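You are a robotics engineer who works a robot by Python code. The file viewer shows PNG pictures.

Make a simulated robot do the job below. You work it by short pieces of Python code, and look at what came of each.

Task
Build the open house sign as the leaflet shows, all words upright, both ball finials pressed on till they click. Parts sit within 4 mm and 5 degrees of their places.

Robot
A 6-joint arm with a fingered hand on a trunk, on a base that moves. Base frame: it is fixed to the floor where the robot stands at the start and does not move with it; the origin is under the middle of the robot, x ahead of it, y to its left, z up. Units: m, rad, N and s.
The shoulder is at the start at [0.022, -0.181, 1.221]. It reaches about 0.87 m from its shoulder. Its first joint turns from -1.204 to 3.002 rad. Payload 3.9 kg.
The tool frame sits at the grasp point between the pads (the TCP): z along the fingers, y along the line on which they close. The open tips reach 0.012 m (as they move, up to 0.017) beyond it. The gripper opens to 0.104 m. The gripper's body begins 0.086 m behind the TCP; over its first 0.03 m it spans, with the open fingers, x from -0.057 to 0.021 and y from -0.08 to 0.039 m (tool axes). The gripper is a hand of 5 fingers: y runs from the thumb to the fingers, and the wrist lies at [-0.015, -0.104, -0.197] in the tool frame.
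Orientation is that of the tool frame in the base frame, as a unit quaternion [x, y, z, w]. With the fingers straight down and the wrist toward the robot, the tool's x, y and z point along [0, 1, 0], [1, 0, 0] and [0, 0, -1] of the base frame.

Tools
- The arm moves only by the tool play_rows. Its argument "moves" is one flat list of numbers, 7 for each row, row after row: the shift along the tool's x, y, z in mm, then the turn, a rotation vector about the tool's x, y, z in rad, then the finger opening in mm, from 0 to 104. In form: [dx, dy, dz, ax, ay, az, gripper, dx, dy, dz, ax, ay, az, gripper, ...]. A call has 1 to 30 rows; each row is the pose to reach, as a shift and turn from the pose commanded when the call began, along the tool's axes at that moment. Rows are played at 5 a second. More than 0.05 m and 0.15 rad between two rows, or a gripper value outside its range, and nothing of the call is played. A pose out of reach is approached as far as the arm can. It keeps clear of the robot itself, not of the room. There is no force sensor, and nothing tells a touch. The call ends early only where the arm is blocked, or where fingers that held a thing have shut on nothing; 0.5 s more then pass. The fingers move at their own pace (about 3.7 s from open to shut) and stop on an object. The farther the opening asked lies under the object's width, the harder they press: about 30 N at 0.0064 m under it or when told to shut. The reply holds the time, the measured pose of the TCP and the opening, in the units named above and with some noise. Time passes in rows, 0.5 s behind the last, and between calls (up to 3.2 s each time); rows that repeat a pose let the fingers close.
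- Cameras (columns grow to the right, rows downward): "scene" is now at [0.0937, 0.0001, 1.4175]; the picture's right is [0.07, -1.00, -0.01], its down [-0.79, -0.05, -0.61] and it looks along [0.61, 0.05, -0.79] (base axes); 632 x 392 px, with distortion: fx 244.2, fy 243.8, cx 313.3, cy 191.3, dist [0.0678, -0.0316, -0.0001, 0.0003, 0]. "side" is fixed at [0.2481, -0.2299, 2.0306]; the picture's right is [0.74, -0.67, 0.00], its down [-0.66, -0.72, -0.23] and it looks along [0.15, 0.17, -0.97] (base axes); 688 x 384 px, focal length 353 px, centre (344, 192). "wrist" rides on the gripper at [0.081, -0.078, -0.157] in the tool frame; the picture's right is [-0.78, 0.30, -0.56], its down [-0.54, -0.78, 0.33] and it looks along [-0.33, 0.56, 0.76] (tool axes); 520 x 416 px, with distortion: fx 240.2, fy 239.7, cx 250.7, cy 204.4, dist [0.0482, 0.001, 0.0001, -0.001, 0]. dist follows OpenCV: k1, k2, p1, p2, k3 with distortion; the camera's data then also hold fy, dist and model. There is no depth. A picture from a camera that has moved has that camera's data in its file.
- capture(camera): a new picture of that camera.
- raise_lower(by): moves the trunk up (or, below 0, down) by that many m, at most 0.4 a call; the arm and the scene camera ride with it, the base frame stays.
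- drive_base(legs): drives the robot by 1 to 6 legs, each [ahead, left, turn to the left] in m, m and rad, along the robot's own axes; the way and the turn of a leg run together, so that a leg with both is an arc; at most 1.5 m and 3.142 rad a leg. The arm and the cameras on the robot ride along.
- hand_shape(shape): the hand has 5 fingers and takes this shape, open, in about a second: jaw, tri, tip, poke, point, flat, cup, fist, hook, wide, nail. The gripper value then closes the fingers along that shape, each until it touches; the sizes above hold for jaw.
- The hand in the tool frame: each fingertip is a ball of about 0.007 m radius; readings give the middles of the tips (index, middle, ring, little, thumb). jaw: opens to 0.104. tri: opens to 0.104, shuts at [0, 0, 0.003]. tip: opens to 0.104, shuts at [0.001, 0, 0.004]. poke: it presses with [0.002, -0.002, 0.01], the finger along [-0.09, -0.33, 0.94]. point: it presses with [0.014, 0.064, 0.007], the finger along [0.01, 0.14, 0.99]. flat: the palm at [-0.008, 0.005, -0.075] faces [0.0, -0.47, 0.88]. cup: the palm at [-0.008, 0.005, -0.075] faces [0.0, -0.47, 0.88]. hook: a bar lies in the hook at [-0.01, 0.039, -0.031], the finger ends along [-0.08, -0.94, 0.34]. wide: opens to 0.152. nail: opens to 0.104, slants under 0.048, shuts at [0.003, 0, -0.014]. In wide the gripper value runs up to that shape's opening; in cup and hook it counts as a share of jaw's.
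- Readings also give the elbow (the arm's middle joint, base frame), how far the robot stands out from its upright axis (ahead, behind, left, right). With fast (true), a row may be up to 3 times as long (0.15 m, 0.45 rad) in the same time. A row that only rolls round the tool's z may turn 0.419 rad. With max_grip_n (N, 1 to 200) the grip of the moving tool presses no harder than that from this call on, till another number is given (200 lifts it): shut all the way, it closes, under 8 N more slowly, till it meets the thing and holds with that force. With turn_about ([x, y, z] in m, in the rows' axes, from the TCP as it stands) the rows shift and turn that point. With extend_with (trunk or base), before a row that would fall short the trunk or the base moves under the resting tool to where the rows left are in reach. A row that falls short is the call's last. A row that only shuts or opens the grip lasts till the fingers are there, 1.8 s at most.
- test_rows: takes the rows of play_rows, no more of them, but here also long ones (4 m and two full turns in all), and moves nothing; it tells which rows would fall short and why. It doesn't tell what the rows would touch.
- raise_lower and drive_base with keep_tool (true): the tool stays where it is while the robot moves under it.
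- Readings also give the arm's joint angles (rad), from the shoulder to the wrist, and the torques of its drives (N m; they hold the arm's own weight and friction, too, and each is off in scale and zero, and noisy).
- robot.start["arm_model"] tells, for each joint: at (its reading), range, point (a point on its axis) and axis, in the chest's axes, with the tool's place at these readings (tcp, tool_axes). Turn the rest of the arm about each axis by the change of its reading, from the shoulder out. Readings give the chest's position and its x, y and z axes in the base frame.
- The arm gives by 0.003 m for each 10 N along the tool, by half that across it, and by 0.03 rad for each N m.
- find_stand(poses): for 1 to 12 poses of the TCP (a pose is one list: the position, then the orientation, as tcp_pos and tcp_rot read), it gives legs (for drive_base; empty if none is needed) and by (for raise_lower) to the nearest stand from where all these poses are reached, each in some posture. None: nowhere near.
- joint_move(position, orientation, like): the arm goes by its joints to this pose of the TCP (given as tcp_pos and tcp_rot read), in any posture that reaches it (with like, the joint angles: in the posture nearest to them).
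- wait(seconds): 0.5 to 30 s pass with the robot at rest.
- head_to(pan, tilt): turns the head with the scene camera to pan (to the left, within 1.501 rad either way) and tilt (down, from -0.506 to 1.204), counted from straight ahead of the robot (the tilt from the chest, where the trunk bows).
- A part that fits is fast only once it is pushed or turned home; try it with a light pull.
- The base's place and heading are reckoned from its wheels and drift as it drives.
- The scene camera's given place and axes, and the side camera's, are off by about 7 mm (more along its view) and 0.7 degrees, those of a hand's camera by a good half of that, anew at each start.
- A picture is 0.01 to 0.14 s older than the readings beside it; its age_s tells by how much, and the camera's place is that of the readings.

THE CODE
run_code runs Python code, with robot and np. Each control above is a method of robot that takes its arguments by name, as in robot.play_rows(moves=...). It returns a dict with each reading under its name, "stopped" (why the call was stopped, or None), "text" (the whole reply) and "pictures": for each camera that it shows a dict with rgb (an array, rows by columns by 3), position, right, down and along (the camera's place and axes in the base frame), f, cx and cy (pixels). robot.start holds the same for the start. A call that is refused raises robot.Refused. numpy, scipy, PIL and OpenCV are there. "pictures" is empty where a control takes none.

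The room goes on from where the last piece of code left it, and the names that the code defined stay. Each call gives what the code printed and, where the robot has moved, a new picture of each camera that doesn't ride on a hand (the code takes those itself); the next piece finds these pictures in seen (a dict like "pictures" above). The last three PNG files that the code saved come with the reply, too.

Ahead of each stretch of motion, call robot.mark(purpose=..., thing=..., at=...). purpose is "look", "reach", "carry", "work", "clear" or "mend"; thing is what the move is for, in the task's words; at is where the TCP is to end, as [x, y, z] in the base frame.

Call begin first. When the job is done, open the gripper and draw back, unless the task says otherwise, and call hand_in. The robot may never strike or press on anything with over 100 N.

Request:
begin()

```text
The code runs in /workdir/runs/start0.
clock: 0.0
tcp_pos: [0.2893, -0.4433, 1.3249]
tcp_rot: [0.708, 0.706, -0.001, 0.0]
grip_width: 0.1036
shape: jaw
fingertips: [[0.0053, 0.0581, 0.0028], [-0.0111, 0.0596, 0.0045], [-0.0275, 0.0583, 0.0005], [-0.0431, 0.057, -0.0185], [-0.0008, -0.0587, 0.0021]]
joint angles: [0.953, 1.866, 0.0, 2.026, 1.944, -1.681, 0.435]
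joint torques: [2.97, 8.61, 1.01, -2.81, -0.98, 0.68, -0.08]
elbow: [-0.0327, -0.4988, 1.3049]
trunk travel left (down, up): [-0.326, 0.131]
robot x, y, heading: [-0.0002, 0.0001, 0.001]
stands out: [0.366, 0.285, 0.284, 0.577]
chest position: [-0.0179, -0.0046, 1.2222]
chest axes: [[0.9989, 0.0002, -0.0465], [0.0, 1.0, 0.004], [0.0465, -0.004, 0.9989]]
head pan, tilt: [0.07, 0.866]
at 0 s; pictures: scene, side
```

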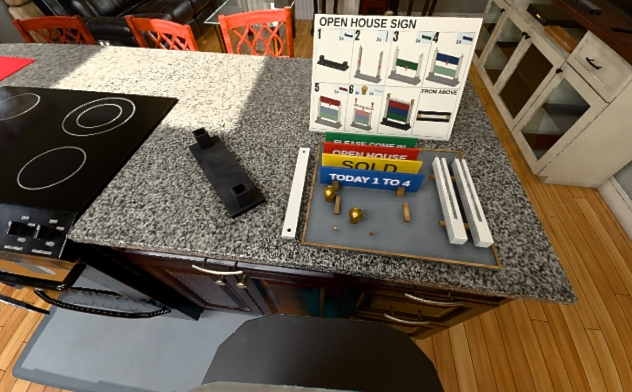

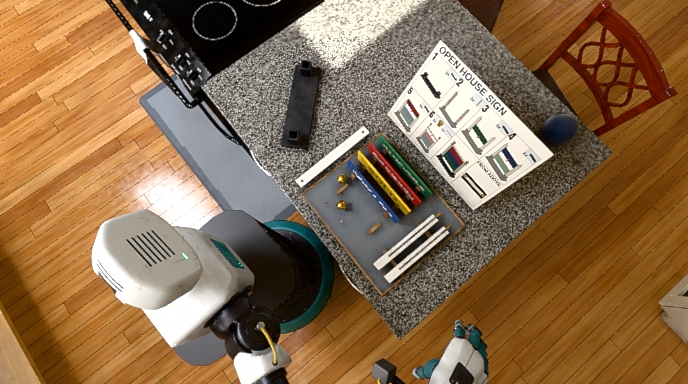

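```python
import cv2, json
from PIL import Image
print(robot.start.keys())
print(robot.start['arm_model'])
P=robot.start['pictures']
for k,v in P.items():
    print(k,{a:b for a,b in v.items() if a!='rgb'})
def crop(p,box,s,name):
    im=p['rgb'] if isinstance(p,dict) else p
    x0,y0,x1,y1=box
    c=cv2.resize(im[y0:y1,x0:x1],None,fx=s,fy=s,interpolation=cv2.INTER_CUBIC)
    Image.fromarray(c).save(name)
crop(P['scene'],(300,5,495,150),7,'a.png')
crop(P['scene'],(170,115,510,280),4,'b.png')
crop(P['side'],(270,30,570,310),4,'c.png')
```

```text
dict_keys(['stopped', 'text', 'clock', 'tcp_pos', 'tcp_rot', 'grip_width', 'shape', 'fingertips', 'joint angles', 'joint torques', 'elbow', 'trunk travel left (down, up)', 'robot x, y, heading', 'stands out', 'chest position', 'chest axes', 'head pan, tilt', 'pictures', 'arm_model'])
{'at': [0.95312, 1.86593, 0.0, 2.02633, 1.94342, -1.68093, 0.43476], 'range': [[-1.15192, 2.96706], [-0.40143, 2.56563], [0.0, 0.0], [0.03491, 2.51327], [-2.86234, 2.86234], [-2.00713, 2.00713], [-3.00197, 3.00197]], 'point': [[0.0404, -0.1067, 0.0015], [0.0404, -0.1764, 0.0018], [0.0168, -0.2714, 0.0189], [-0.0209, -0.4927, 0.0832], [0.041, -0.4773, 0.1621], [0.1897, -0.4459, 0.3144], [0.2247, -0.4464, 0.2721]], 'axis': [[-0.0002, -1.0, 0.004], [-0.5794, -0.0031, -0.815], [0.0, 0.0, 0.0], [-0.7797, 0.2932, 0.5532], [0.6247, 0.4233, 0.6561], [0.3228, -0.9051, 0.2766], [0.638, -0.0078, -0.77]], 'slides': [False, False, False, False, False, False, False], 'tcp': [0.3031, -0.4328, 0.1221], 'tool_axes': [[0.0017, 1.0, -0.0087], [0.9989, -0.0013, 0.0461], [0.0461, -0.0087, -0.9989]]}
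scene {'position': array([9.3700e-02, 1.0000e-04, 1.4175e+00]), 'right': array([ 0.07  , -0.9975, -0.0072]), 'down': array([-0.7891, -0.0509, -0.6122]), 'along': array([ 0.6103,  0.0485, -0.7907]), 'f': 244.2, 'cx': 313.3, 'cy': 191.3, 'fy': 243.8, 'dist': array([ 0.0678, -0.0316, -0.0001,  0.0003,  0.    ]), 'model': 'radial', 'age_s': 0.036}
wrist {'position': array([ 0.2108, -0.3612,  1.482 ]), 'right': array([ 0.2965, -0.7753,  0.5577]), 'down': array([-0.7771, -0.5354, -0.3309]), 'along': array([ 0.5551, -0.3353, -0.7613]), 'f': 240.2, 'cx': 250.7, 'cy': 204.4, 'fy': 239.7, 'dist': array([ 0.0482,  0.001 ,  0.0001, -0.001 ,  0.    ]), 'model': 'radial', 'age_s': 0.05}
side {'position': array([ 0.2481, -0.2299,  2.0306]), 'right': array([ 0.7382, -0.6745,  0.    ]), 'down': array([-0.657 , -0.719 , -0.2265]), 'along': array([ 0.1528,  0.1672, -0.974 ]), 'f': 353.2, 'cx': 344.0, 'cy': 192.0, 'age_s': 0.093}
at 0 s; pictures: a.png, b.png, c.png
```

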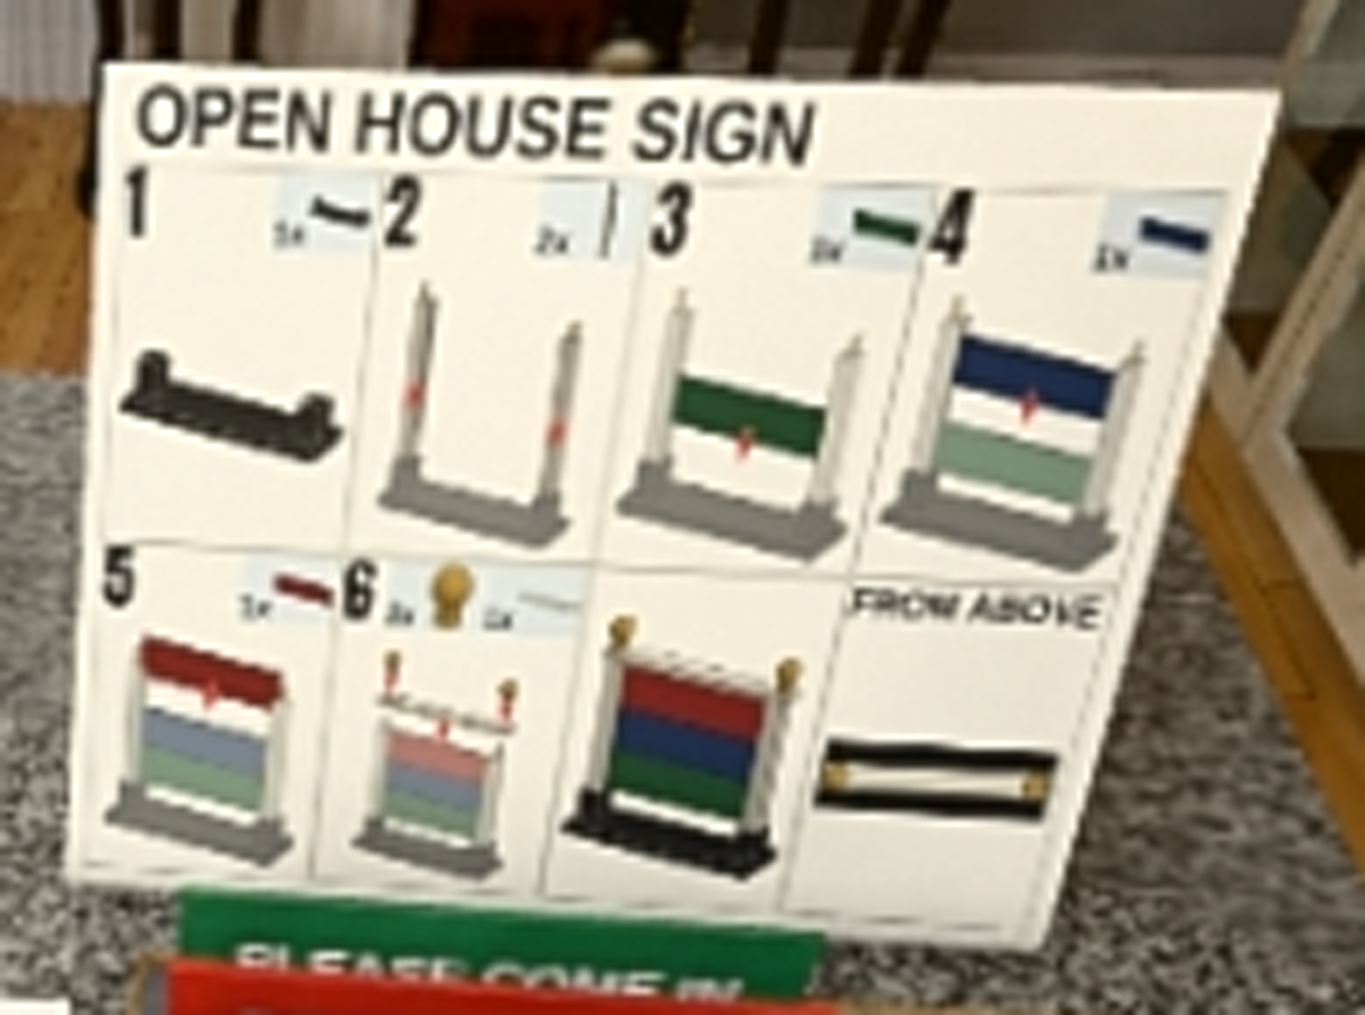

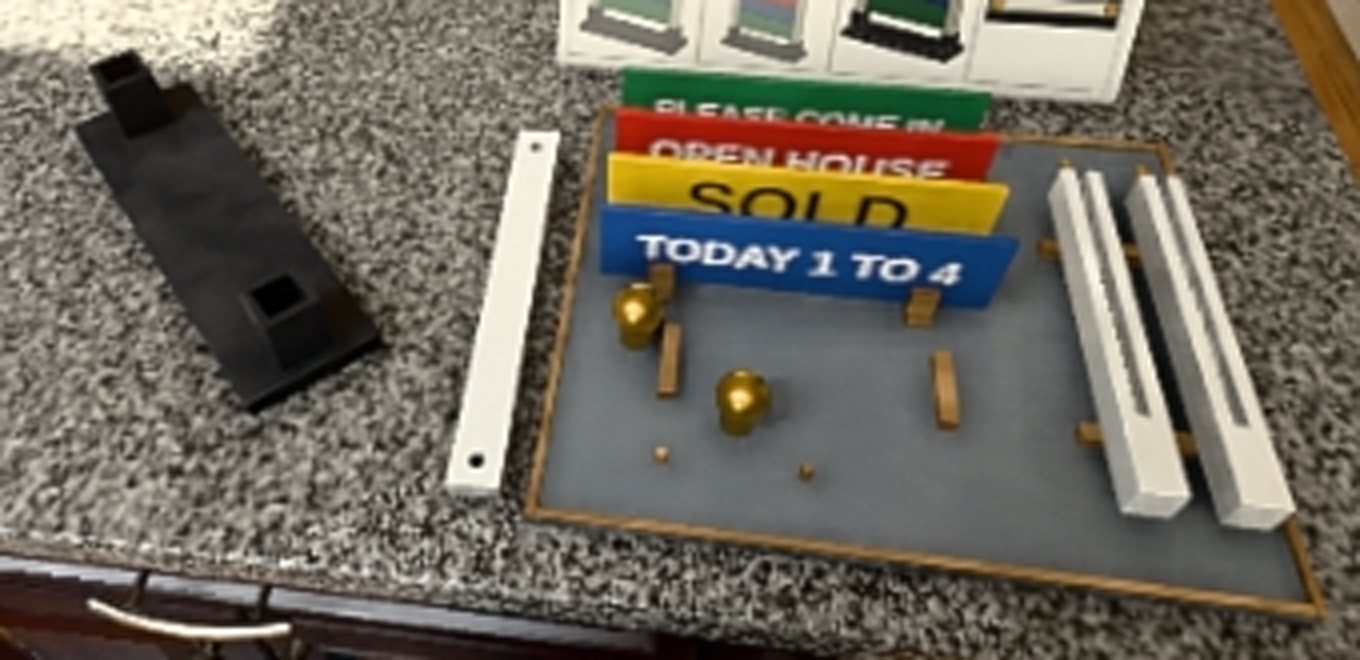

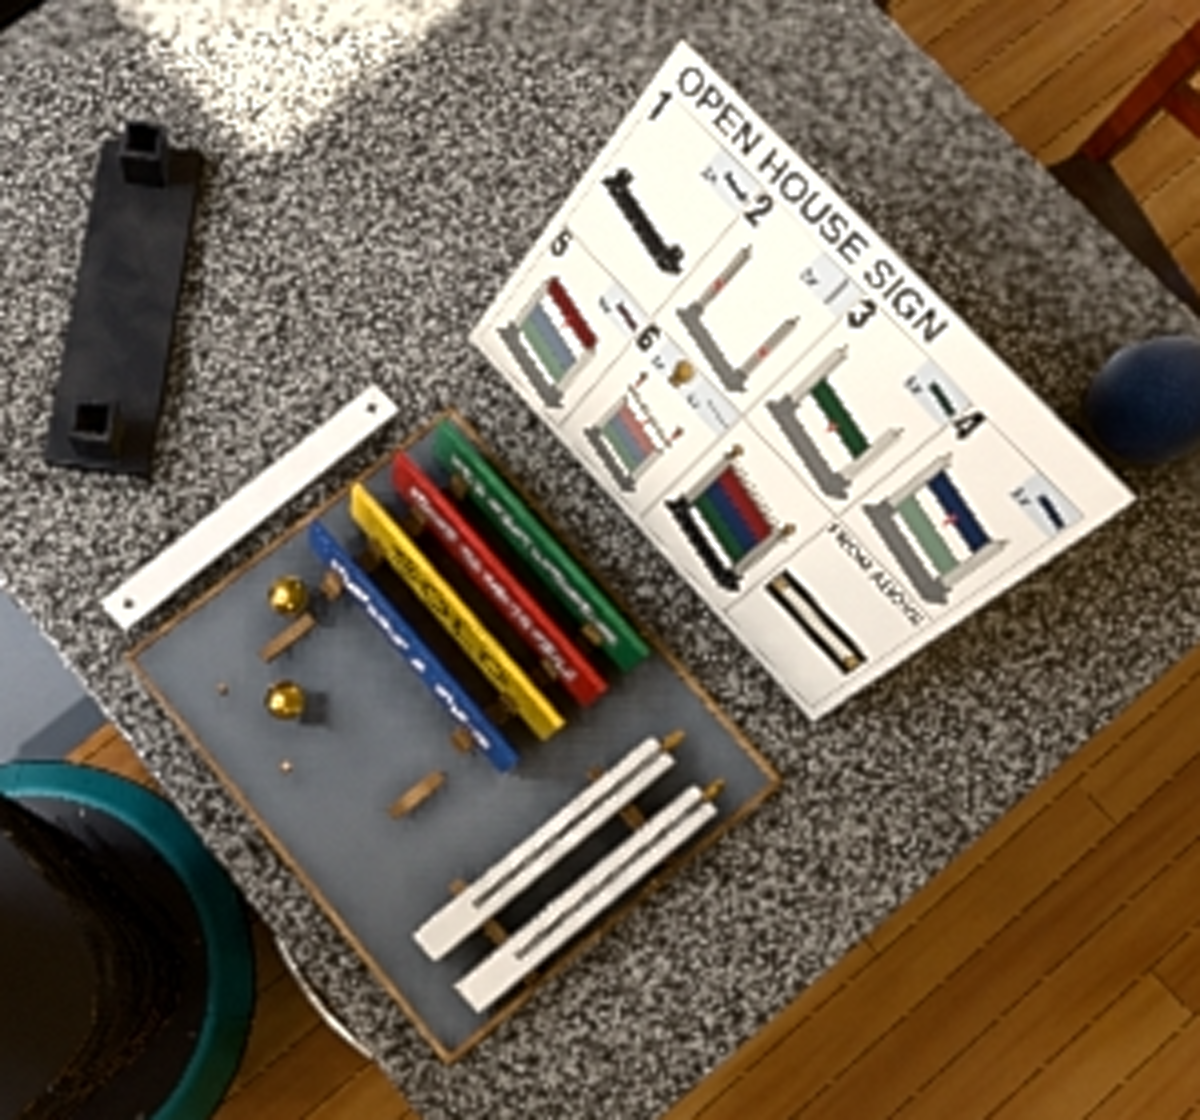

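```python
from scipy.spatial.transform import Rotation as Rot
from scipy.optimize import least_squares
np.set_printoptions(precision=4,suppress=True,linewidth=150)
def cap(cam,n=1):
    ims=[];p=None
    for i in range(n):
        r=robot.capture(camera=cam)
        p=dict(r['pictures'][cam]); ims.append(p['rgb'].astype(np.float32))
    p['rgb']=np.clip(np.mean(ims,0)+0.5,0,255).astype(np.uint8)
    p['all']=ims
    p['r']=r
    return p
S0=cap('scene',6); D0=cap('side',6); W0=cap('wrist',6)
print(S0['r']['text'])
for p in (S0,D0,W0):
    print(np.std(p['all'],0).mean(), p['position'],p['along'])
crop(W0,(0,0,520,416),2.5,'a.png')
crop(S0,(170,115,510,280),4,'b.png')
crop(D0,(270,30,570,310),4,'c.png')
```

```text
taken
0.66241616 [0.0937 0.0001 1.4175] [ 0.6103  0.0485 -0.7907]
0.6896386 [ 0.2481 -0.2299  2.0306] [ 0.1528  0.1672 -0.974 ]
2.8396568 [ 0.2108 -0.3612  1.482 ] [ 0.5551 -0.3353 -0.7613]
at 0 s; pictures: a.png, b.png, c.png
```

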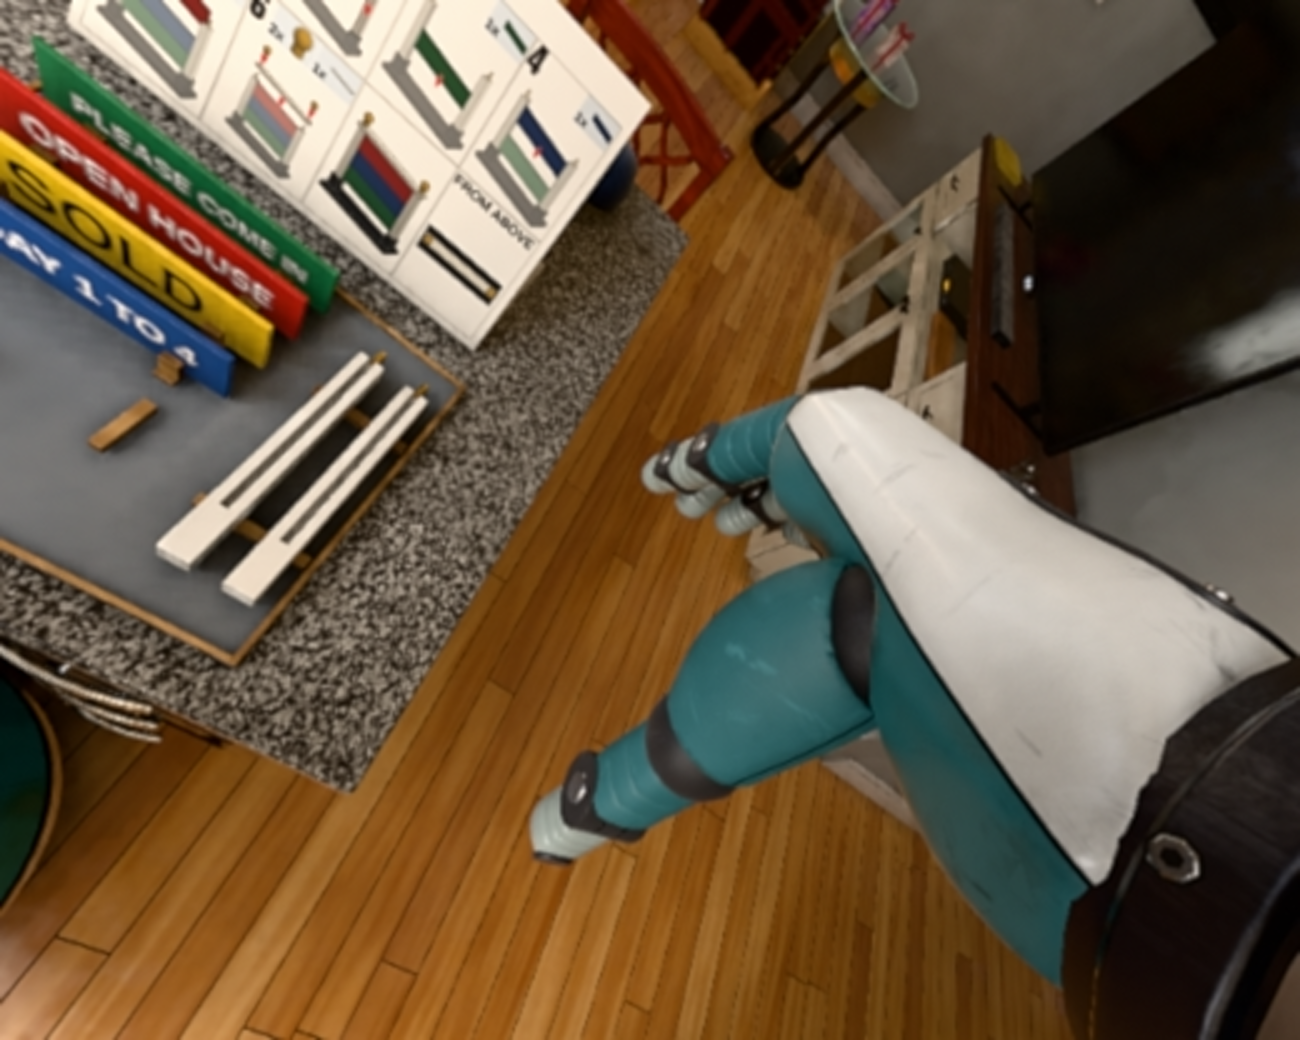

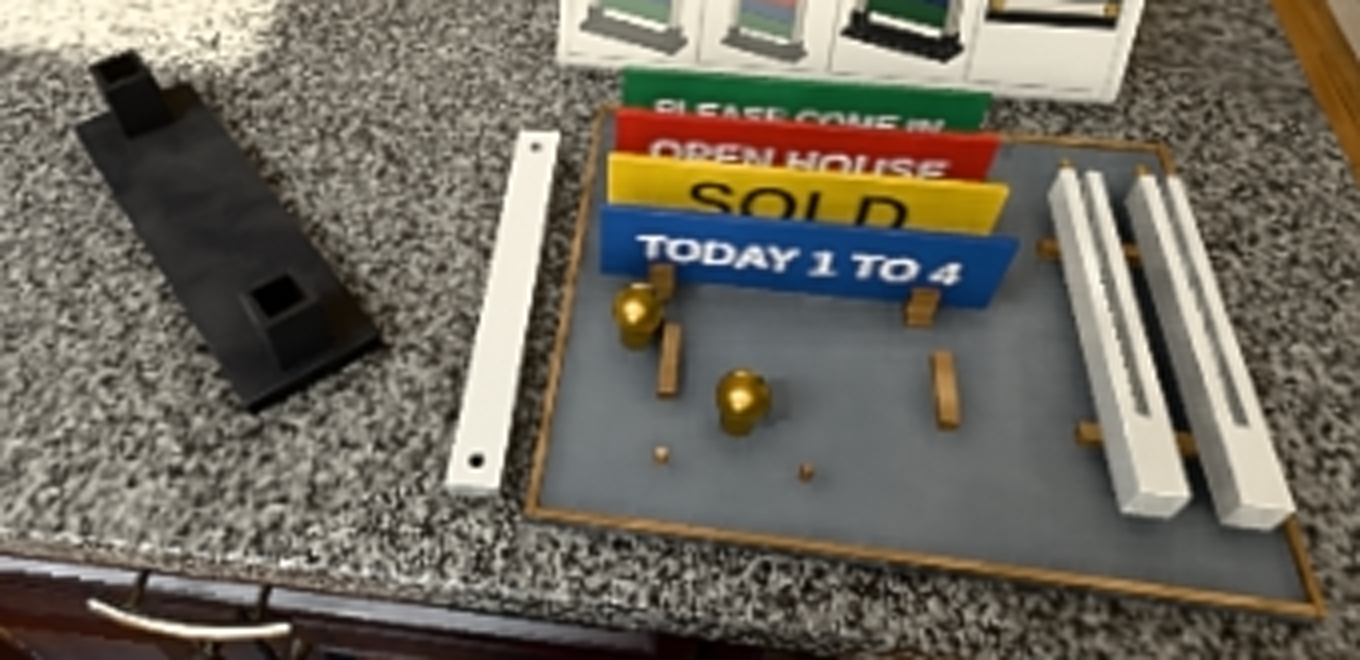

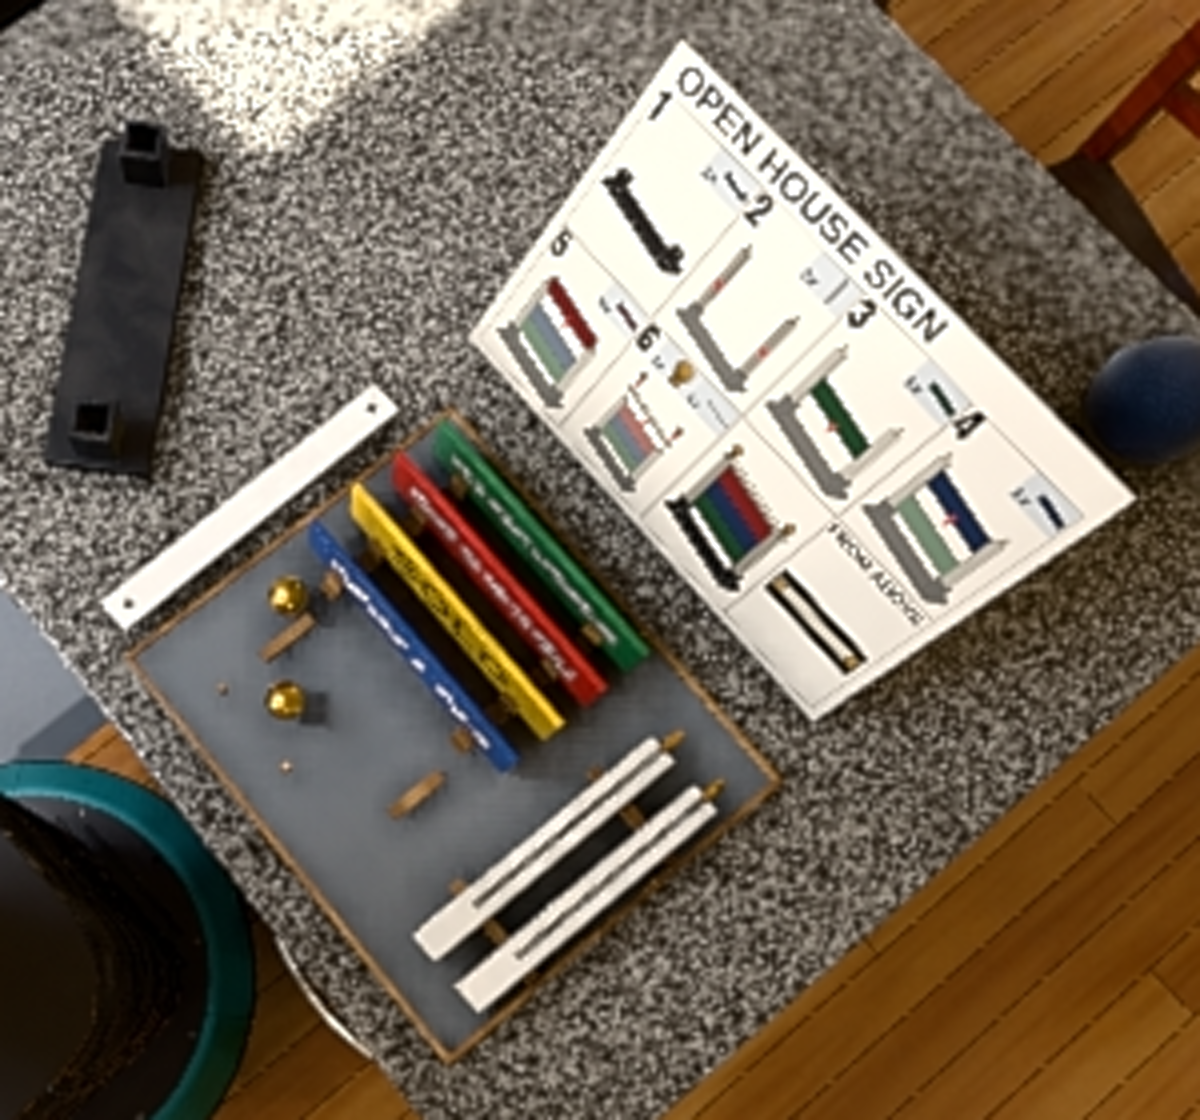

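```python
def camR(p): 
    R=np.array([p['right'],p['down'],p['along']]).T
    u,s,vt=np.linalg.svd(R); return u@vt
def Kd(p):
    K=np.array([[p['f'],0,p['cx']],[0,p.get('fy',p['f']),p['cy']],[0,0,1.]])
    return K,np.array(p.get('dist',np.zeros(5)),float)
CORR={'scene':np.zeros(6),'side':np.zeros(6),'wrist':np.zeros(6)}
def cname(p): return {632:'scene',688:'side',520:'wrist'}[p['rgb'].shape[1]]
def pose(p,corr=None):
    if corr is None and 'fit' in p: return p['fit']
    c=CORR[cname(p)] if corr is None else corr
    R=camR(p); return R@Rot.from_rotvec(c[3:]).as_matrix(), np.array(p['position'])+R@c[:3]
def projRt(p,X,R,t):
    X=np.atleast_2d(X); Y=(X-t)@R; K,d=Kd(p)
    x=Y[:,0]/Y[:,2]; y=Y[:,1]/Y[:,2]; r2=x*x+y*y
    g=1+d[0]*r2+d[1]*r2*r2+d[4]*r2**3
    xd=x*g+2*d[2]*x*y+d[3]*(r2+2*x*x); yd=y*g+d[2]*(r2+2*y*y)+2*d[3]*x*y
    return np.c_[K[0,0]*xd+K[0,2],K[1,1]*yd+K[1,2]]
def proj(p,X,corr=None): return projRt(p,X,*pose(p,corr))
def ray(p,uv,corr=None):
    R,t=pose(p,corr);K,d=Kd(p)
    n=cv2.undistortPointsIter(np.array(uv,float).reshape(-1,1,2),K,d,None,None,(3,50,1e-9)).reshape(-1,2)
    v=np.c_[n,np.ones(len(n))]@R.T; v/=np.linalg.norm(v,axis=1)[:,None]
    return t,(v[0] if np.ndim(uv)==1 else v)
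def onz(p,uv,z):
    t,v=ray(p,uv); 
    return t+v*((z-t[2])/v[...,2])[...,None]
def tri(obs):
    A=np.zeros((3,3));b=np.zeros(3)
    for p,uv in obs:
        t,v=ray(p,uv);M=np.eye(3)-np.outer(v,v);A+=M;b+=M@t
    X=np.linalg.solve(A,b)
    f=lambda X:np.concatenate([proj(p,X)[0]-uv for p,uv in obs])
    s=least_squares(f,X)
    return s.x,s.fun
sc=lambda x,y:(S0,np.array([170+x/4,115+y/4])); sa=lambda x,y:(S0,np.array([300+x/7,5+y/7]))
sd=lambda x,y:(D0,np.array([270+x/4,30+y/4])); wr=lambda x,y:(W0,np.array([x/2.5,y/2.5]))
PT={'railh_n':[sc(476,460),sd(128,603)],'railh_f':[sc(535,147),sd(372,408)],
'trayNL':[sc(531,511),sd(128,657)],'trayNR':[sc(1321,611),sd(449,1059),wr(232,662)],'trayFR':[sc(1165,148),sd(778,782),wr(464,386)],'trayFL':[sc(602,109),sd(450,409)],
'lfTL':[sa(105,63),sd(682,40)],'lfTR':[sa(1283,92),sd(1136,497),wr(650,105)],'lfBR':[sa(1040,950),sd(812,720),wr(472,349)],'lfBL':[sa(65,880),sd(469,337)],
'fin1':[sc(638,308),sd(288,595)],'fin2':[sc(744,396),sd(285,700)],'sockN':[sc(276,297),sd(92,420)],'sockF':[sc(118,66),sd(143,137)],
'peg1':[sc(1066,162),sd(681,735),wr(383,354)],'peg2':[sc(1143,167),sd(722,783),wr(426,386)],
'p1bl':[sc(1133,491),sd(415,937),wr(157,545)],'p1br':[sc(1188,496),sd(435,961),wr(186,560)],
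'p2bl':[sc(1239,503),sd(456,987),wr(222,584)],'p2br':[sc(1294,509),sd(477,1011),wr(252,601)],
'blueTL':[sc(601,206),sd(314,521)],'blueTR':[sc(1018,239),sd(516,765),wr(234,356)],
'yelTL':[sc(609,153),sd(357,484)],'yelTR':[sc(1008,185),sd(564,724),wr(273,327)],
'redTL':[sc(617,109),sd(401,451)],'redTR':[sc(999,137),sd(606,690),wr(307,298)],
'grTL':[sc(624,69),sd(444,419)],'grTR':[sc(991,93),sd(648,657),wr(339,271)],
'baseNL':[sc(250,400),sd(47,460)],'baseNR':[sc(382,336),sd(148,470)],'baseFL':[sc(76,127),sd(104,141)],'baseFR':[sc(190,83),sd(204,152)]}
for k,o in PT.items(): print(k,*tri(o))
```

```text
railh_n [0.3443 0.0727 0.9525] [ 0.2287  0.1068 -0.1618 -0.3339]
railh_f [0.6033 0.0661 0.9382] [ 0.1195  0.0477 -0.0765 -0.1289]
trayNL [0.316  0.0401 0.9536] [ 0.3597  0.1962 -0.215  -0.5849]
trayNR [ 0.2941 -0.3459  0.9371] [ 1.226   3.0964 -0.6128 -1.8148  0.768  -2.5899]
trayFR [ 0.6272 -0.3714  0.9335] [ 0.7709  1.1281 -0.2951 -1.0913  0.4156 -0.5213]
trayFL [0.6515 0.0218 0.9342] [-0.1449 -0.0632  0.0829  0.1563]
lfTL [0.8645 0.0522 1.1825] [-0.2598 -0.0778  0.1744  0.2253]
lfTR [ 0.8408 -0.368   1.1811] [ 0.5773  0.9566 -0.5552 -0.8003  0.8369 -0.373 ]
lfBR [ 0.6861 -0.3571  0.9227] [ 0.6398  1.0995 -0.504  -0.8432  0.6721 -0.6099]
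lfBL [0.7111 0.0598 0.9271] [-0.0798 -0.031   0.0481  0.0789]
fin1 [ 0.4391 -0.0108  0.9698] [ 0.3498  0.1905 -0.1874 -0.5035]
fin2 [ 0.3823 -0.0697  0.9701] [ 0.5562  0.3824 -0.1973 -0.9631]
sockN [0.4166 0.1906 0.993 ] [-0.1724 -0.0407  0.1793  0.1873]
sockF [0.6123 0.3522 0.9861] [-0.8226 -0.063   0.9     0.6232]
peg1 [ 0.5929 -0.2931  0.9479] [ 0.9009  1.5416 -0.5413 -1.0722  0.6466 -0.9395]
peg2 [ 0.5899 -0.3409  0.9483] [ 0.9581  1.6626 -0.2646 -1.1349  0.49   -1.0236]
p1bl [ 0.3384 -0.2627  0.9613] [ 1.6967  3.3375  0.1274 -2.8048  0.4118 -2.016 ]
p1br [ 0.3355 -0.284   0.9681] [ 1.4529  2.699  -0.4196 -2.7375  0.5957 -1.5513]
p2bl [ 0.3342 -0.3097  0.9631] [ 1.5727  3.6202 -0.1182 -2.3125  0.6311 -2.6723]
p2br [ 0.3321 -0.3326  0.9655] [ 1.3869  3.4112 -0.3761 -1.9051  0.7514 -2.7442]
blueTL [0.4875 0.0132 1.0024] [ 0.5505  0.2601 -0.3413 -0.7189]
blueTR [ 0.4749 -0.2226  0.9986] [ 1.493   1.8192  0.1352 -2.2628  0.0068 -0.6163]
yelTL [0.5312 0.0113 1.0035] [ 0.2639  0.1209 -0.1623 -0.327 ]
yelTR [ 0.5194 -0.2258  0.996 ] [ 1.0471  1.8762 -0.5538 -1.1153  0.6037 -1.204 ]
redTL [0.5756 0.0085 1.    ] [ 0.174   0.078  -0.105  -0.2054]
redTR [ 0.561  -0.2283  0.9967] [ 1.0694  1.5377 -0.537  -1.2967  0.4843 -0.8119]
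grTL [0.6196 0.0057 0.9966] [ 0.1347  0.0593 -0.0797 -0.1522]
grTR [ 0.603  -0.2312  0.9973] [ 1.1627  1.0601 -0.438  -1.6343  0.1874 -0.2287]
baseNL [0.3738 0.2042 0.9534] [-0.3103 -0.0738  0.3307  0.3436]
baseNR [0.4296 0.1439 0.9435] [-0.8026 -0.2669  0.6814  0.934 ]
baseFL [0.6021 0.3982 0.9375] [-1.0241 -0.0529  1.1552  0.7403]
baseFR [0.6596 0.3347 0.9342] [-0.8044 -0.1039  0.7791  0.6223]
at 0 s; pictures: none, as the robot has not moved
```

```python
def rect(p,z,box,res):
    x0,x1,y0,y1=box
    xs=np.arange(x1,x0,-res); ys=np.arange(y1,y0,-res)
    Y,X=np.meshgrid(ys,xs)
    Pw=np.c_[X.ravel(),Y.ravel(),np.full(X.size,z)]
    R,t=pose(p); Yc=(Pw-t)@R
    uv=proj(p,Pw)-0.5
    bad=(Yc[:,2]<0.02)|(np.hypot(Yc[:,0],Yc[:,1])>1.6*Yc[:,2]); uv[bad]=-100
    uv=uv.reshape(X.shape+(2,)).astype(np.float32)
    im=cv2.remap(p['rgb'],uv[...,0],uv[...,1],cv2.INTER_CUBIC)
    h,w=p['rgb'].shape[:2]
    ok=(uv[...,0]>2)&(uv[...,0]<w-3)&(uv[...,1]>2)&(uv[...,1]<h-3)
    return im,ok
# first a rough bundle from hand-picked points with level constraints
names=list(PT); X0=np.array([tri(PT[k])[0] for k in names])
groups=[['railh_n','railh_f'],['trayNL','trayNR','trayFR','trayFL'],['lfTL','lfTR'],['lfBL','lfBR'],['fin1','fin2'],['sockN','sockF'],['p1bl','p1br','p2bl','p2br'],['blueTL','blueTR','yelTL','yelTR','redTL','redTR','grTL','grTR'],['baseNL','baseNR','baseFL','baseFR']]
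SIG={'scene':np.array([.004,.004,.007,.008,.008,.008]),'side':np.array([.004,.004,.007,.008,.008,.008]),'wrist':np.array([.0025,.0025,.004,.005,.005,.005])}
cn=['scene','side','wrist']
def f(x):
    c={k:x[6*i:6*i+6] for i,k in enumerate(cn)}; X=x[18:].reshape(-1,3); r=[c[k]/SIG[k] for k in cn]
    for k,Xi in zip(names,X):
        for p,uv in PT[k]: r.append((proj(p,Xi,c[cname(p)])[0]-uv)/0.5)
    for g in groups:
        z=np.array([X[names.index(k),2] for k in g]); r.append((z-z.mean())/0.0005)
    return np.concatenate(r)
s=least_squares(f,np.r_[np.zeros(18),X0.ravel()],x_scale=0.01)
for i,k in enumerate(cn): CORR[k]=s.x[6*i:6*i+6]
print(CORR,s.cost)
for k,Xi in zip(names,s.x[18:].reshape(-1,3)): print(k,Xi)
box=(0.2,1.15,-0.6,0.7)
ims=[rect(p,0.92,box,0.002)[0] for p in (S0,D0,W0)]
Image.fromarray(np.vstack([np.hstack(ims[:2]),np.hstack([ims[2],ims[2]*0])])).save('a.png')
```

```text
{'scene': array([-0.0001,  0.0038, -0.0104,  0.0022, -0.0036,  0.006 ]), 'side': array([ 0.0021, -0.0014,  0.0046,  0.0028, -0.0007,  0.0027]), 'wrist': array([ 0.0003, -0.0009,  0.0006,  0.0027,  0.003 ,  0.0012])} 35.24612827309972
railh_n [0.3505 0.0794 0.9327]
railh_f [0.6089 0.0693 0.9327]
trayNL [0.3207 0.0453 0.9343]
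trayNR [ 0.2937 -0.348   0.9344]
trayFR [ 0.6276 -0.3719  0.9343]
trayFL [0.6537 0.0235 0.9342]
lfTL [0.8644 0.0515 1.1868]
lfTR [ 0.8357 -0.3679  1.1866]
lfBR [ 0.6865 -0.3574  0.9241]
lfBL [0.716  0.0622 0.9241]
fin1 [ 0.4442 -0.0085  0.9594]
fin2 [ 0.3856 -0.069   0.9594]
sockN [0.4221 0.1987 0.9833]
sockF [0.6179 0.3596 0.9834]
peg1 [ 0.5941 -0.2937  0.9482]
peg2 [ 0.5903 -0.3415  0.9492]
p1bl [ 0.3384 -0.2639  0.9627]
p1br [ 0.3364 -0.2859  0.9633]
p2bl [ 0.3339 -0.3112  0.9629]
p2br [ 0.3321 -0.3346  0.9632]
blueTL [0.4918 0.0154 0.9965]
blueTR [ 0.477  -0.2233  0.9967]
yelTL [0.537  0.0135 0.9966]
yelTR [ 0.5206 -0.2265  0.9965]
redTL [0.5798 0.0102 0.9966]
redTR [ 0.5627 -0.2289  0.9966]
grTL [0.6219 0.007  0.9965]
grTR [ 0.6053 -0.2318  0.9967]
baseNL [0.3819 0.217  0.9333]
baseNR [0.4349 0.1506 0.9332]
baseFL [0.6082 0.4073 0.9333]
baseFR [0.664  0.3403 0.9332]
at 0 s; pictures: a.png
```

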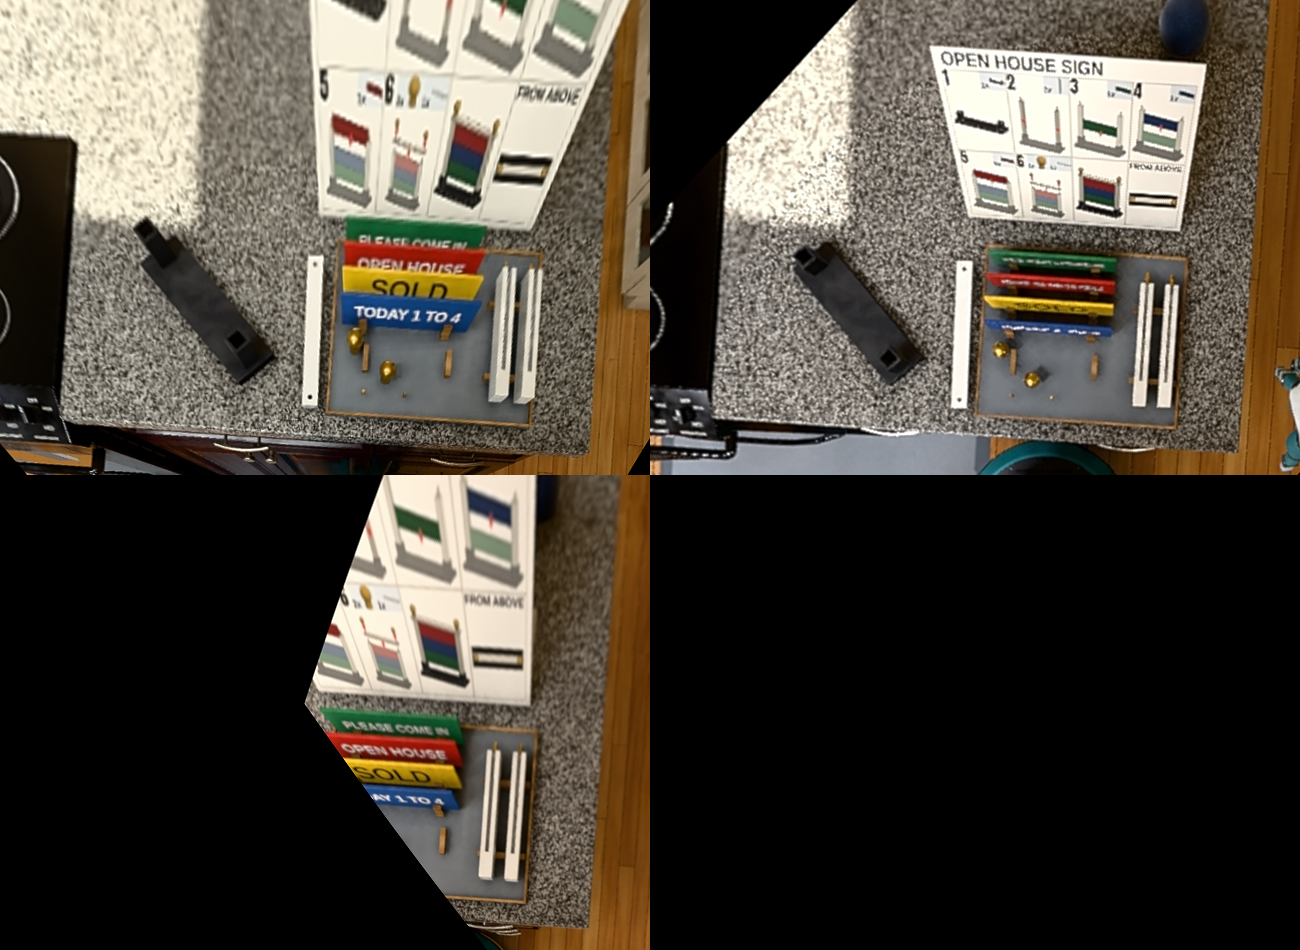

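```python
ZC=0.92
def bp(im,ok,s1,s2):
    g=np.log(cv2.cvtColor(im,cv2.COLOR_RGB2GRAY).astype(np.float32)+30)
    return cv2.GaussianBlur(g,(0,0),s1)-cv2.GaussianBlur(g,(0,0),s2)
GBOX=(0.24,1.0,-0.5,0.56); GRES=0.001
def w2r(X,box=GBOX,res=GRES): X=np.atleast_2d(X); return np.c_[(box[3]-X[:,1])/res,(box[1]-X[:,0])/res]
def r2w(uv,z,box=GBOX,res=GRES): uv=np.atleast_2d(uv); return np.c_[box[1]-uv[:,1]*res,box[3]-uv[:,0]*res,np.full(len(uv),z)]
im,ok=rect(D0,ZC,GBOX,GRES)
GM=np.zeros(ok.shape,np.uint8)
def poly(M,pts,v): cv2.fillPoly(M,[np.round(w2r(np.array(pts))).astype(np.int32)],v)
poly(GM,[(0.255,-0.472),(1,-0.5),(1,0.535),(0.315,0.56)],1)
poly(GM,[(0.287,-0.356),(0.645,-0.385),(0.668,0.03),(0.315,0.053)],0)
poly(GM,[(0.33,0.06),(0.64,0.05),(0.64,0.09),(0.33,0.1)],0)
poly(GM,[(0.68,-0.37),(1,-0.45),(1,0.13),(0.71,0.07)],0)
poly(GM,[(0.373,0.218),(0.433,0.14),(0.68,0.34),(0.68,0.4),(0.61,0.42)],0)
def match(pA,pB,W=20,Sr=8,step=24,thr=0.6,s1=1.8,s2=6):
    a,oa=rect(pA,ZC,GBOX,GRES); b,ob=rect(pB,ZC,GBOX,GRES)
    def sat(im):
        f=cv2.GaussianBlur(im,(0,0),3).astype(float); return (f.max(2)-f.min(2))/(f.max(2)+10)<0.33
    m=(GM>0)&oa&ob&sat(a)&sat(b)
    a=bp(a,oa,s1,s2); b=bp(b,ob,s1,s2); out=[]
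    for v in range(W+Sr,a.shape[0]-W-Sr,step):
        for u in range(W+Sr,a.shape[1]-W-Sr,step):
            if m[v-W:v+W+1,u-W:u+W+1].mean()<0.99: continue
            c=cv2.matchTemplate(b[v-W-Sr:v+W+Sr+1,u-W-Sr:u+W+Sr+1],a[v-W:v+W+1,u-W:u+W+1],cv2.TM_CCOEFF_NORMED)
            j,i=np.unravel_index(c.argmax(),c.shape)
            if c[j,i]<thr or min(i,j)==0 or max(i,j)==2*Sr: continue
            gx=(c[j,i+1]-c[j,i-1])/2; gy=(c[j+1,i]-c[j-1,i])/2
            H=np.array([[c[j,i+1]+c[j,i-1]-2*c[j,i],0],[0,c[j+1,i]+c[j-1,i]-2*c[j,i]]]); H[0,1]=H[1,0]=(c[j+1,i+1]+c[j-1,i-1]-c[j+1,i-1]-c[j-1,i+1])/4
            e=np.linalg.eigvalsh(H)
            if e[1]>0.25*e[0]: continue
            d=-np.linalg.solve(H,[gx,gy])
            out.append([u,v,u+i-Sr+d[0],v+j-Sr+d[1],c[j,i]])
    out=np.array(out).reshape(-1,5)
    if len(out)==0: return np.zeros((0,2)),np.zeros((0,2)),out
    return proj(pA,r2w(out[:,:2],ZC)),proj(pB,r2w(out[:,2:4],ZC)),out
M=[]
for A,B in ((D0,S0),(D0,W0),(S0,W0)):
    ua,ub,o=match(A,B); M.append((A,B,ua,ub)); d=o[:,2:4]-o[:,:2]
    print(len(o),d.mean(0),d.std(0),o[:,4].mean())
def onzc(p,uv,z,c):
    t,v=ray(p,uv,c); return t+v*((z-t[2])/v[:,2])[:,None]
def f(x):
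    c={k:x[6*i:6*i+6] for i,k in enumerate(cn)}; z=x[18]; X=x[19:].reshape(-1,3); r=[c[k]/SIG[k] for k in cn]
    for k,Xi in zip(names,X):
        for p,uv in PT[k]: r.append((proj(p,Xi,c[cname(p)])[0]-uv)/0.7)
    for g in groups:
        zz=np.array([X[names.index(k),2] for k in g]); r.append((zz-zz.mean())/0.0005)
    for A,B,ua,ub in M:
        r.append(((onzc(A,ua,z,c[cname(A)])-onzc(B,ub,z,c[cname(B)]))[:,:2]/0.0006).ravel())
    return np.concatenate(r)
s=least_squares(f,np.r_[s.x[:18],0.92,s.x[-3*len(names):]],x_scale=0.01,loss='soft_l1',f_scale=2)
for i,k in enumerate(cn): CORR[k]=s.x[6*i:6*i+6]
ZC=s.x[18]
print(CORR,s.cost,ZC, np.sqrt(np.diag(np.linalg.inv(s.jac.T@s.jac)))[:22])
for A,B,ua,ub in M: print((onz(A,ua,ZC)-onz(B,ub,ZC)).std(0))
XP=dict(zip(names,s.x[19:].reshape(-1,3)))
for k in names: print(k,XP[k])
```

```text
412 [-0.576  -0.5637] [1.3654 0.5378] 0.8900689850154432
59 [0.6704 0.3736] [0.3288 0.1775] 0.9412173830856712
57 [-1.0072  0.2125] [0.8257 0.2471] 0.9357426448872215
{'scene': array([ 0.0017,  0.0039, -0.0097,  0.0044, -0.0005,  0.0063]), 'side': array([ 0.0031,  0.    ,  0.0135,  0.0005, -0.004 ,  0.0048]), 'wrist': array([-0.0002, -0.0017, -0.0029,  0.0022, -0.0009,  0.0007])} 84.04909262072965 0.9326653275272734 [0.0032 0.0028 0.0035 0.0003 0.0024 0.003  0.0026 0.0026 0.006  0.0012 0.0012 0.0037 0.0022 0.0022 0.0035 0.0027 0.0027 0.0033 0.0073 0.0038 0.0041
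 0.0081]
[0.0003 0.0002 0.    ]
[0.0001 0.0001 0.    ]
[0.0001 0.0001 0.    ]
railh_n [0.3458 0.0741 0.9442]
railh_f [0.5987 0.0637 0.9442]
trayNL [0.3168 0.0409 0.9451]
trayNR [ 0.2899 -0.3445  0.9451]
trayFR [ 0.6172 -0.3684  0.9452]
trayFL [0.643  0.0188 0.9451]
lfTL [0.8495 0.0459 1.193 ]
lfTR [ 0.8212 -0.3646  1.193 ]
lfBR [ 0.6741 -0.3538  0.9364]
lfBL [0.7032 0.0564 0.9364]
fin1 [ 0.4378 -0.0119  0.9696]
fin2 [ 0.3803 -0.071   0.9696]
sockN [0.4165 0.1911 0.9928]
sockF [0.6086 0.3483 0.9928]
peg1 [ 0.584  -0.2914  0.9596]
peg2 [ 0.5803 -0.3383  0.9605]
p1bl [ 0.3337 -0.262   0.9727]
p1br [ 0.332  -0.2835  0.973 ]
p2bl [ 0.3295 -0.3084  0.9728]
p2br [ 0.3277 -0.3314  0.9729]
blueTL [0.4842 0.0114 1.0064]
blueTR [ 0.4699 -0.2221  1.0065]
yelTL [0.5286 0.0094 1.0064]
yelTR [ 0.5125 -0.2253  1.0064]
redTL [0.5705 0.0061 1.0064]
redTR [ 0.5538 -0.2278  1.0064]
grTL [0.6118 0.0028 1.0063]
grTR [ 0.5956 -0.2306  1.0065]
baseNL [0.3768 0.2086 0.9445]
baseNR [0.4283 0.1435 0.9445]
baseFL [0.5986 0.3944 0.9445]
baseFR [0.6531 0.3288 0.9445]
at 0 s; pictures: none, as the robot has not moved
```

```python
AM=robot.start['arm_model']
q0=np.array(AM['at']);AX=np.array(AM['axis']);PN=np.array(AM['point']);RG=np.array(AM['range'])
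for i in range(7):
    if np.linalg.norm(AX[i])>0: AX[i]/=np.linalg.norm(AX[i])
TA=np.array(AM['tool_axes']).T;TP=np.array(AM['tcp']);J=[0,1,3,4,5,6]
def rv(v): return cv2.Rodrigues(np.array(v,float))[0]
def lg(R): return Rot.from_matrix(R).as_rotvec()
def Rz(a): return rv([0,0,a])
CH0=(np.array(robot.start['chest axes']).T,np.array(robot.start['chest position']))
def fk(q,ch=CH0):
    R,t=ch[0].copy(),ch[1].copy();pts=[];axs=[]
    for i in J:
        pts.append(R@PN[i]+t);axs.append(R@AX[i])
        Ri=rv(AX[i]*(q[i]-q0[i])); t=t+R@(PN[i]-Ri@PN[i]); R=R@Ri
    return R@TA,R@TP+t,np.array(pts),np.array(axs)
def ik(Rt,pt,qi,ch=CH0,it=60):
    q=np.array(qi,float)
    for k in range(it):
        R,p,pts,axs=fk(q,ch)
        e=np.r_[pt-p,0.25*cv2.Rodrigues(Rt@R.T)[0].ravel()]
        if np.linalg.norm(e)<2e-4: break
        Jm=np.vstack([np.cross(axs,p-pts).T,0.25*axs.T])
        d=Jm.T@np.linalg.solve(Jm@Jm.T+2e-4*np.eye(6),e); d*=min(1,0.5/np.abs(d).max())
        q[J]+=d; q=np.clip(q,RG[:,0],RG[:,1])
    return q,np.linalg.norm(e)
def marg(q): return np.minimum(q-RG[:,0],RG[:,1]-q)[J].min()
rng=np.random.default_rng(0)
def ikall(Rt,pt,ch=CH0,n=10):
    out=[]
    for k in range(n):
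        q,e=ik(Rt,pt,rng.uniform(RG[:,0],RG[:,1])*0.7,ch,40)
        if e<1e-3 and not any(np.abs(q-o).max()<0.1 for o in out): out.append(q)
    return sorted(out,key=lambda q:-marg(q))
def chest(x,y,h,dz=0): return (Rz(h)@CH0[0],Rz(h)@CH0[1]+[x,y,dz])
print(fk(q0)[:3])
un=lambda v:np.array(v,float)/np.linalg.norm(v)
def postgrasp(a,s,th,var):
    z=-s*np.cos(th)-a*np.sin(th); x=var*(a*np.cos(th)-s*np.sin(th)); return np.c_[x,np.cross(z,x),z]
Z=np.array([0,0,1.]);a0=un([1,-0.072,0]);uNF=un(XP['sockF']-XP['sockN'])
print(uNF,np.linalg.norm(XP['sockF']-XP['sockN']))
import time;t0=time.time()
for var in (1,-1):
  for th in (0,20,40,55):
    t=np.radians(th)
    print('var',var,'th',th)
    for nm,R,p,ys in (('pick',postgrasp(a0,Z,t,var),np.array([0.49,-0.31,0.96]),(-0.15,0,0.15,0.3)),('N',postgrasp(Z,uNF,t,var),XP['sockN']+[0,0,0.15],(0,0.15,0.3,0.45,0.6)),('F',postgrasp(Z,-uNF,t,var),XP['sockF']+[0,0,0.15],(0,0.15,0.3))):
        o=[]
        for y in ys:
            oo=[]
            for dz in (0,0.12):
                qs=ikall(R,p,chest(0,y,0,dz),6); oo.append('%.2f'%marg(qs[0]) if qs else '-')
            o.append('%.2f:%s'%(y,'/'.join(oo)))
        print('  ',nm,o)
print(time.time()-t0)
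crop(S0,(0,170,316,392),4,'a.png');crop(D0,(80,0,400,384),3,'b.png')
```

```text
(array([[ 0.0013,  0.9999, -0.0004],
       [ 1.    , -0.0013, -0.0047],
       [-0.0048, -0.0004, -1.    ]]), array([ 0.2905, -0.4378,  1.3283]), array([[ 0.0225, -0.1113,  1.2214],
       [ 0.0225, -0.181 ,  1.2214],
       [-0.0349, -0.4976,  1.3043],
       [ 0.0306, -0.4825,  1.3803],
       [ 0.1862, -0.4517,  1.5256],
       [ 0.2192, -0.452 ,  1.4818]]))
[0.7739 0.6333 0.0002] 0.24823899851582418
var 1 th 0
   pick ['-0.15:-/-', '0.00:-/0.15', '0.15:-/0.24', '0.30:0.27/0.54']
   N ['0.00:-/-', '0.15:-/-', '0.30:-/-', '0.45:-/-', '0.60:-/-']
   F ['0.00:-/-', '0.15:-/-', '0.30:-/-']
var 1 th 20
   pick ['-0.15:-/-', '0.00:-/0.00', '0.15:-/0.17', '0.30:0.34/-']
   N ['0.00:-/-', '0.15:-/-', '0.30:-/-', '0.45:-/-', '0.60:-/-']
   F ['0.00:-/-', '0.15:-/-', '0.30:-/-']
var 1 th 40
   pick ['-0.15:-/-', '0.00:-/-', '0.15:0.00/-', '0.30:-/-']
   N ['0.00:-/-', '0.15:-/-', '0.30:-/-', '0.45:-/-', '0.60:-/-']
   F ['0.00:-/-', '0.15:-/-', '0.30:-/-']
var 1 th 55
   pick ['-0.15:-/-', '0.00:-/-', '0.15:-/-', '0.30:-/-']
   N ['0.00:-/-', '0.15:-/-', '0.30:-/-', '0.45:-/-', '0.60:-/-']
   F ['0.00:-/-', '0.15:-/-', '0.30:-/-']
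var -1 th 0
   pick ['-0.15:0.03/0.24', '0.00:0.04/0.24', '0.15:0.01/0.13', '0.30:-/-']
   N ['0.00:-/-', '0.15:-/-', '0.30:-/-', '0.45:0.12/0.10', '0.60:0.28/0.23']
   F ['0.00:-/-', '0.15:0.04/0.06', '0.30:0.36/0.36']
var -1 th 20
   pick ['-0.15:-/-', '0.00:-/0.08', '0.15:-/-', '0.30:-/-']
   N ['0.00:-/-', '0.15:-/-', '0.30:-/-', '0.45:0.06/0.09', '0.60:0.11/0.15']
   F ['0.00:-/-', '0.15:0.06/-', '0.30:0.37/0.37']
var -1 th 40
   pick ['-0.15:-/-', '0.00:-/-', '0.15:-/-', '0.30:-/-']
   N ['0.00:-/-', '0.15:-/-', '0.30:-/-', '0.45:-/0.07', '0.60:-/0.05']
   F ['0.00:-/-', '0.15:0.07/0.07', '0.30:0.09/0.35']
var -1 th 55
   pick ['-0.15:-/-', '0.00:-/-', '0.15:-/-', '0.30:-/-']
   N ['0.00:-/-', '0.15:-/-', '0.30:-/-', '0.45:-/0.05', '0.60:-/-']
   F ['0.00:-/-', '0.15:0.08/0.07', '0.30:-/0.23']
5.5873260498046875
at 0 s; pictures: a.png, b.png
```

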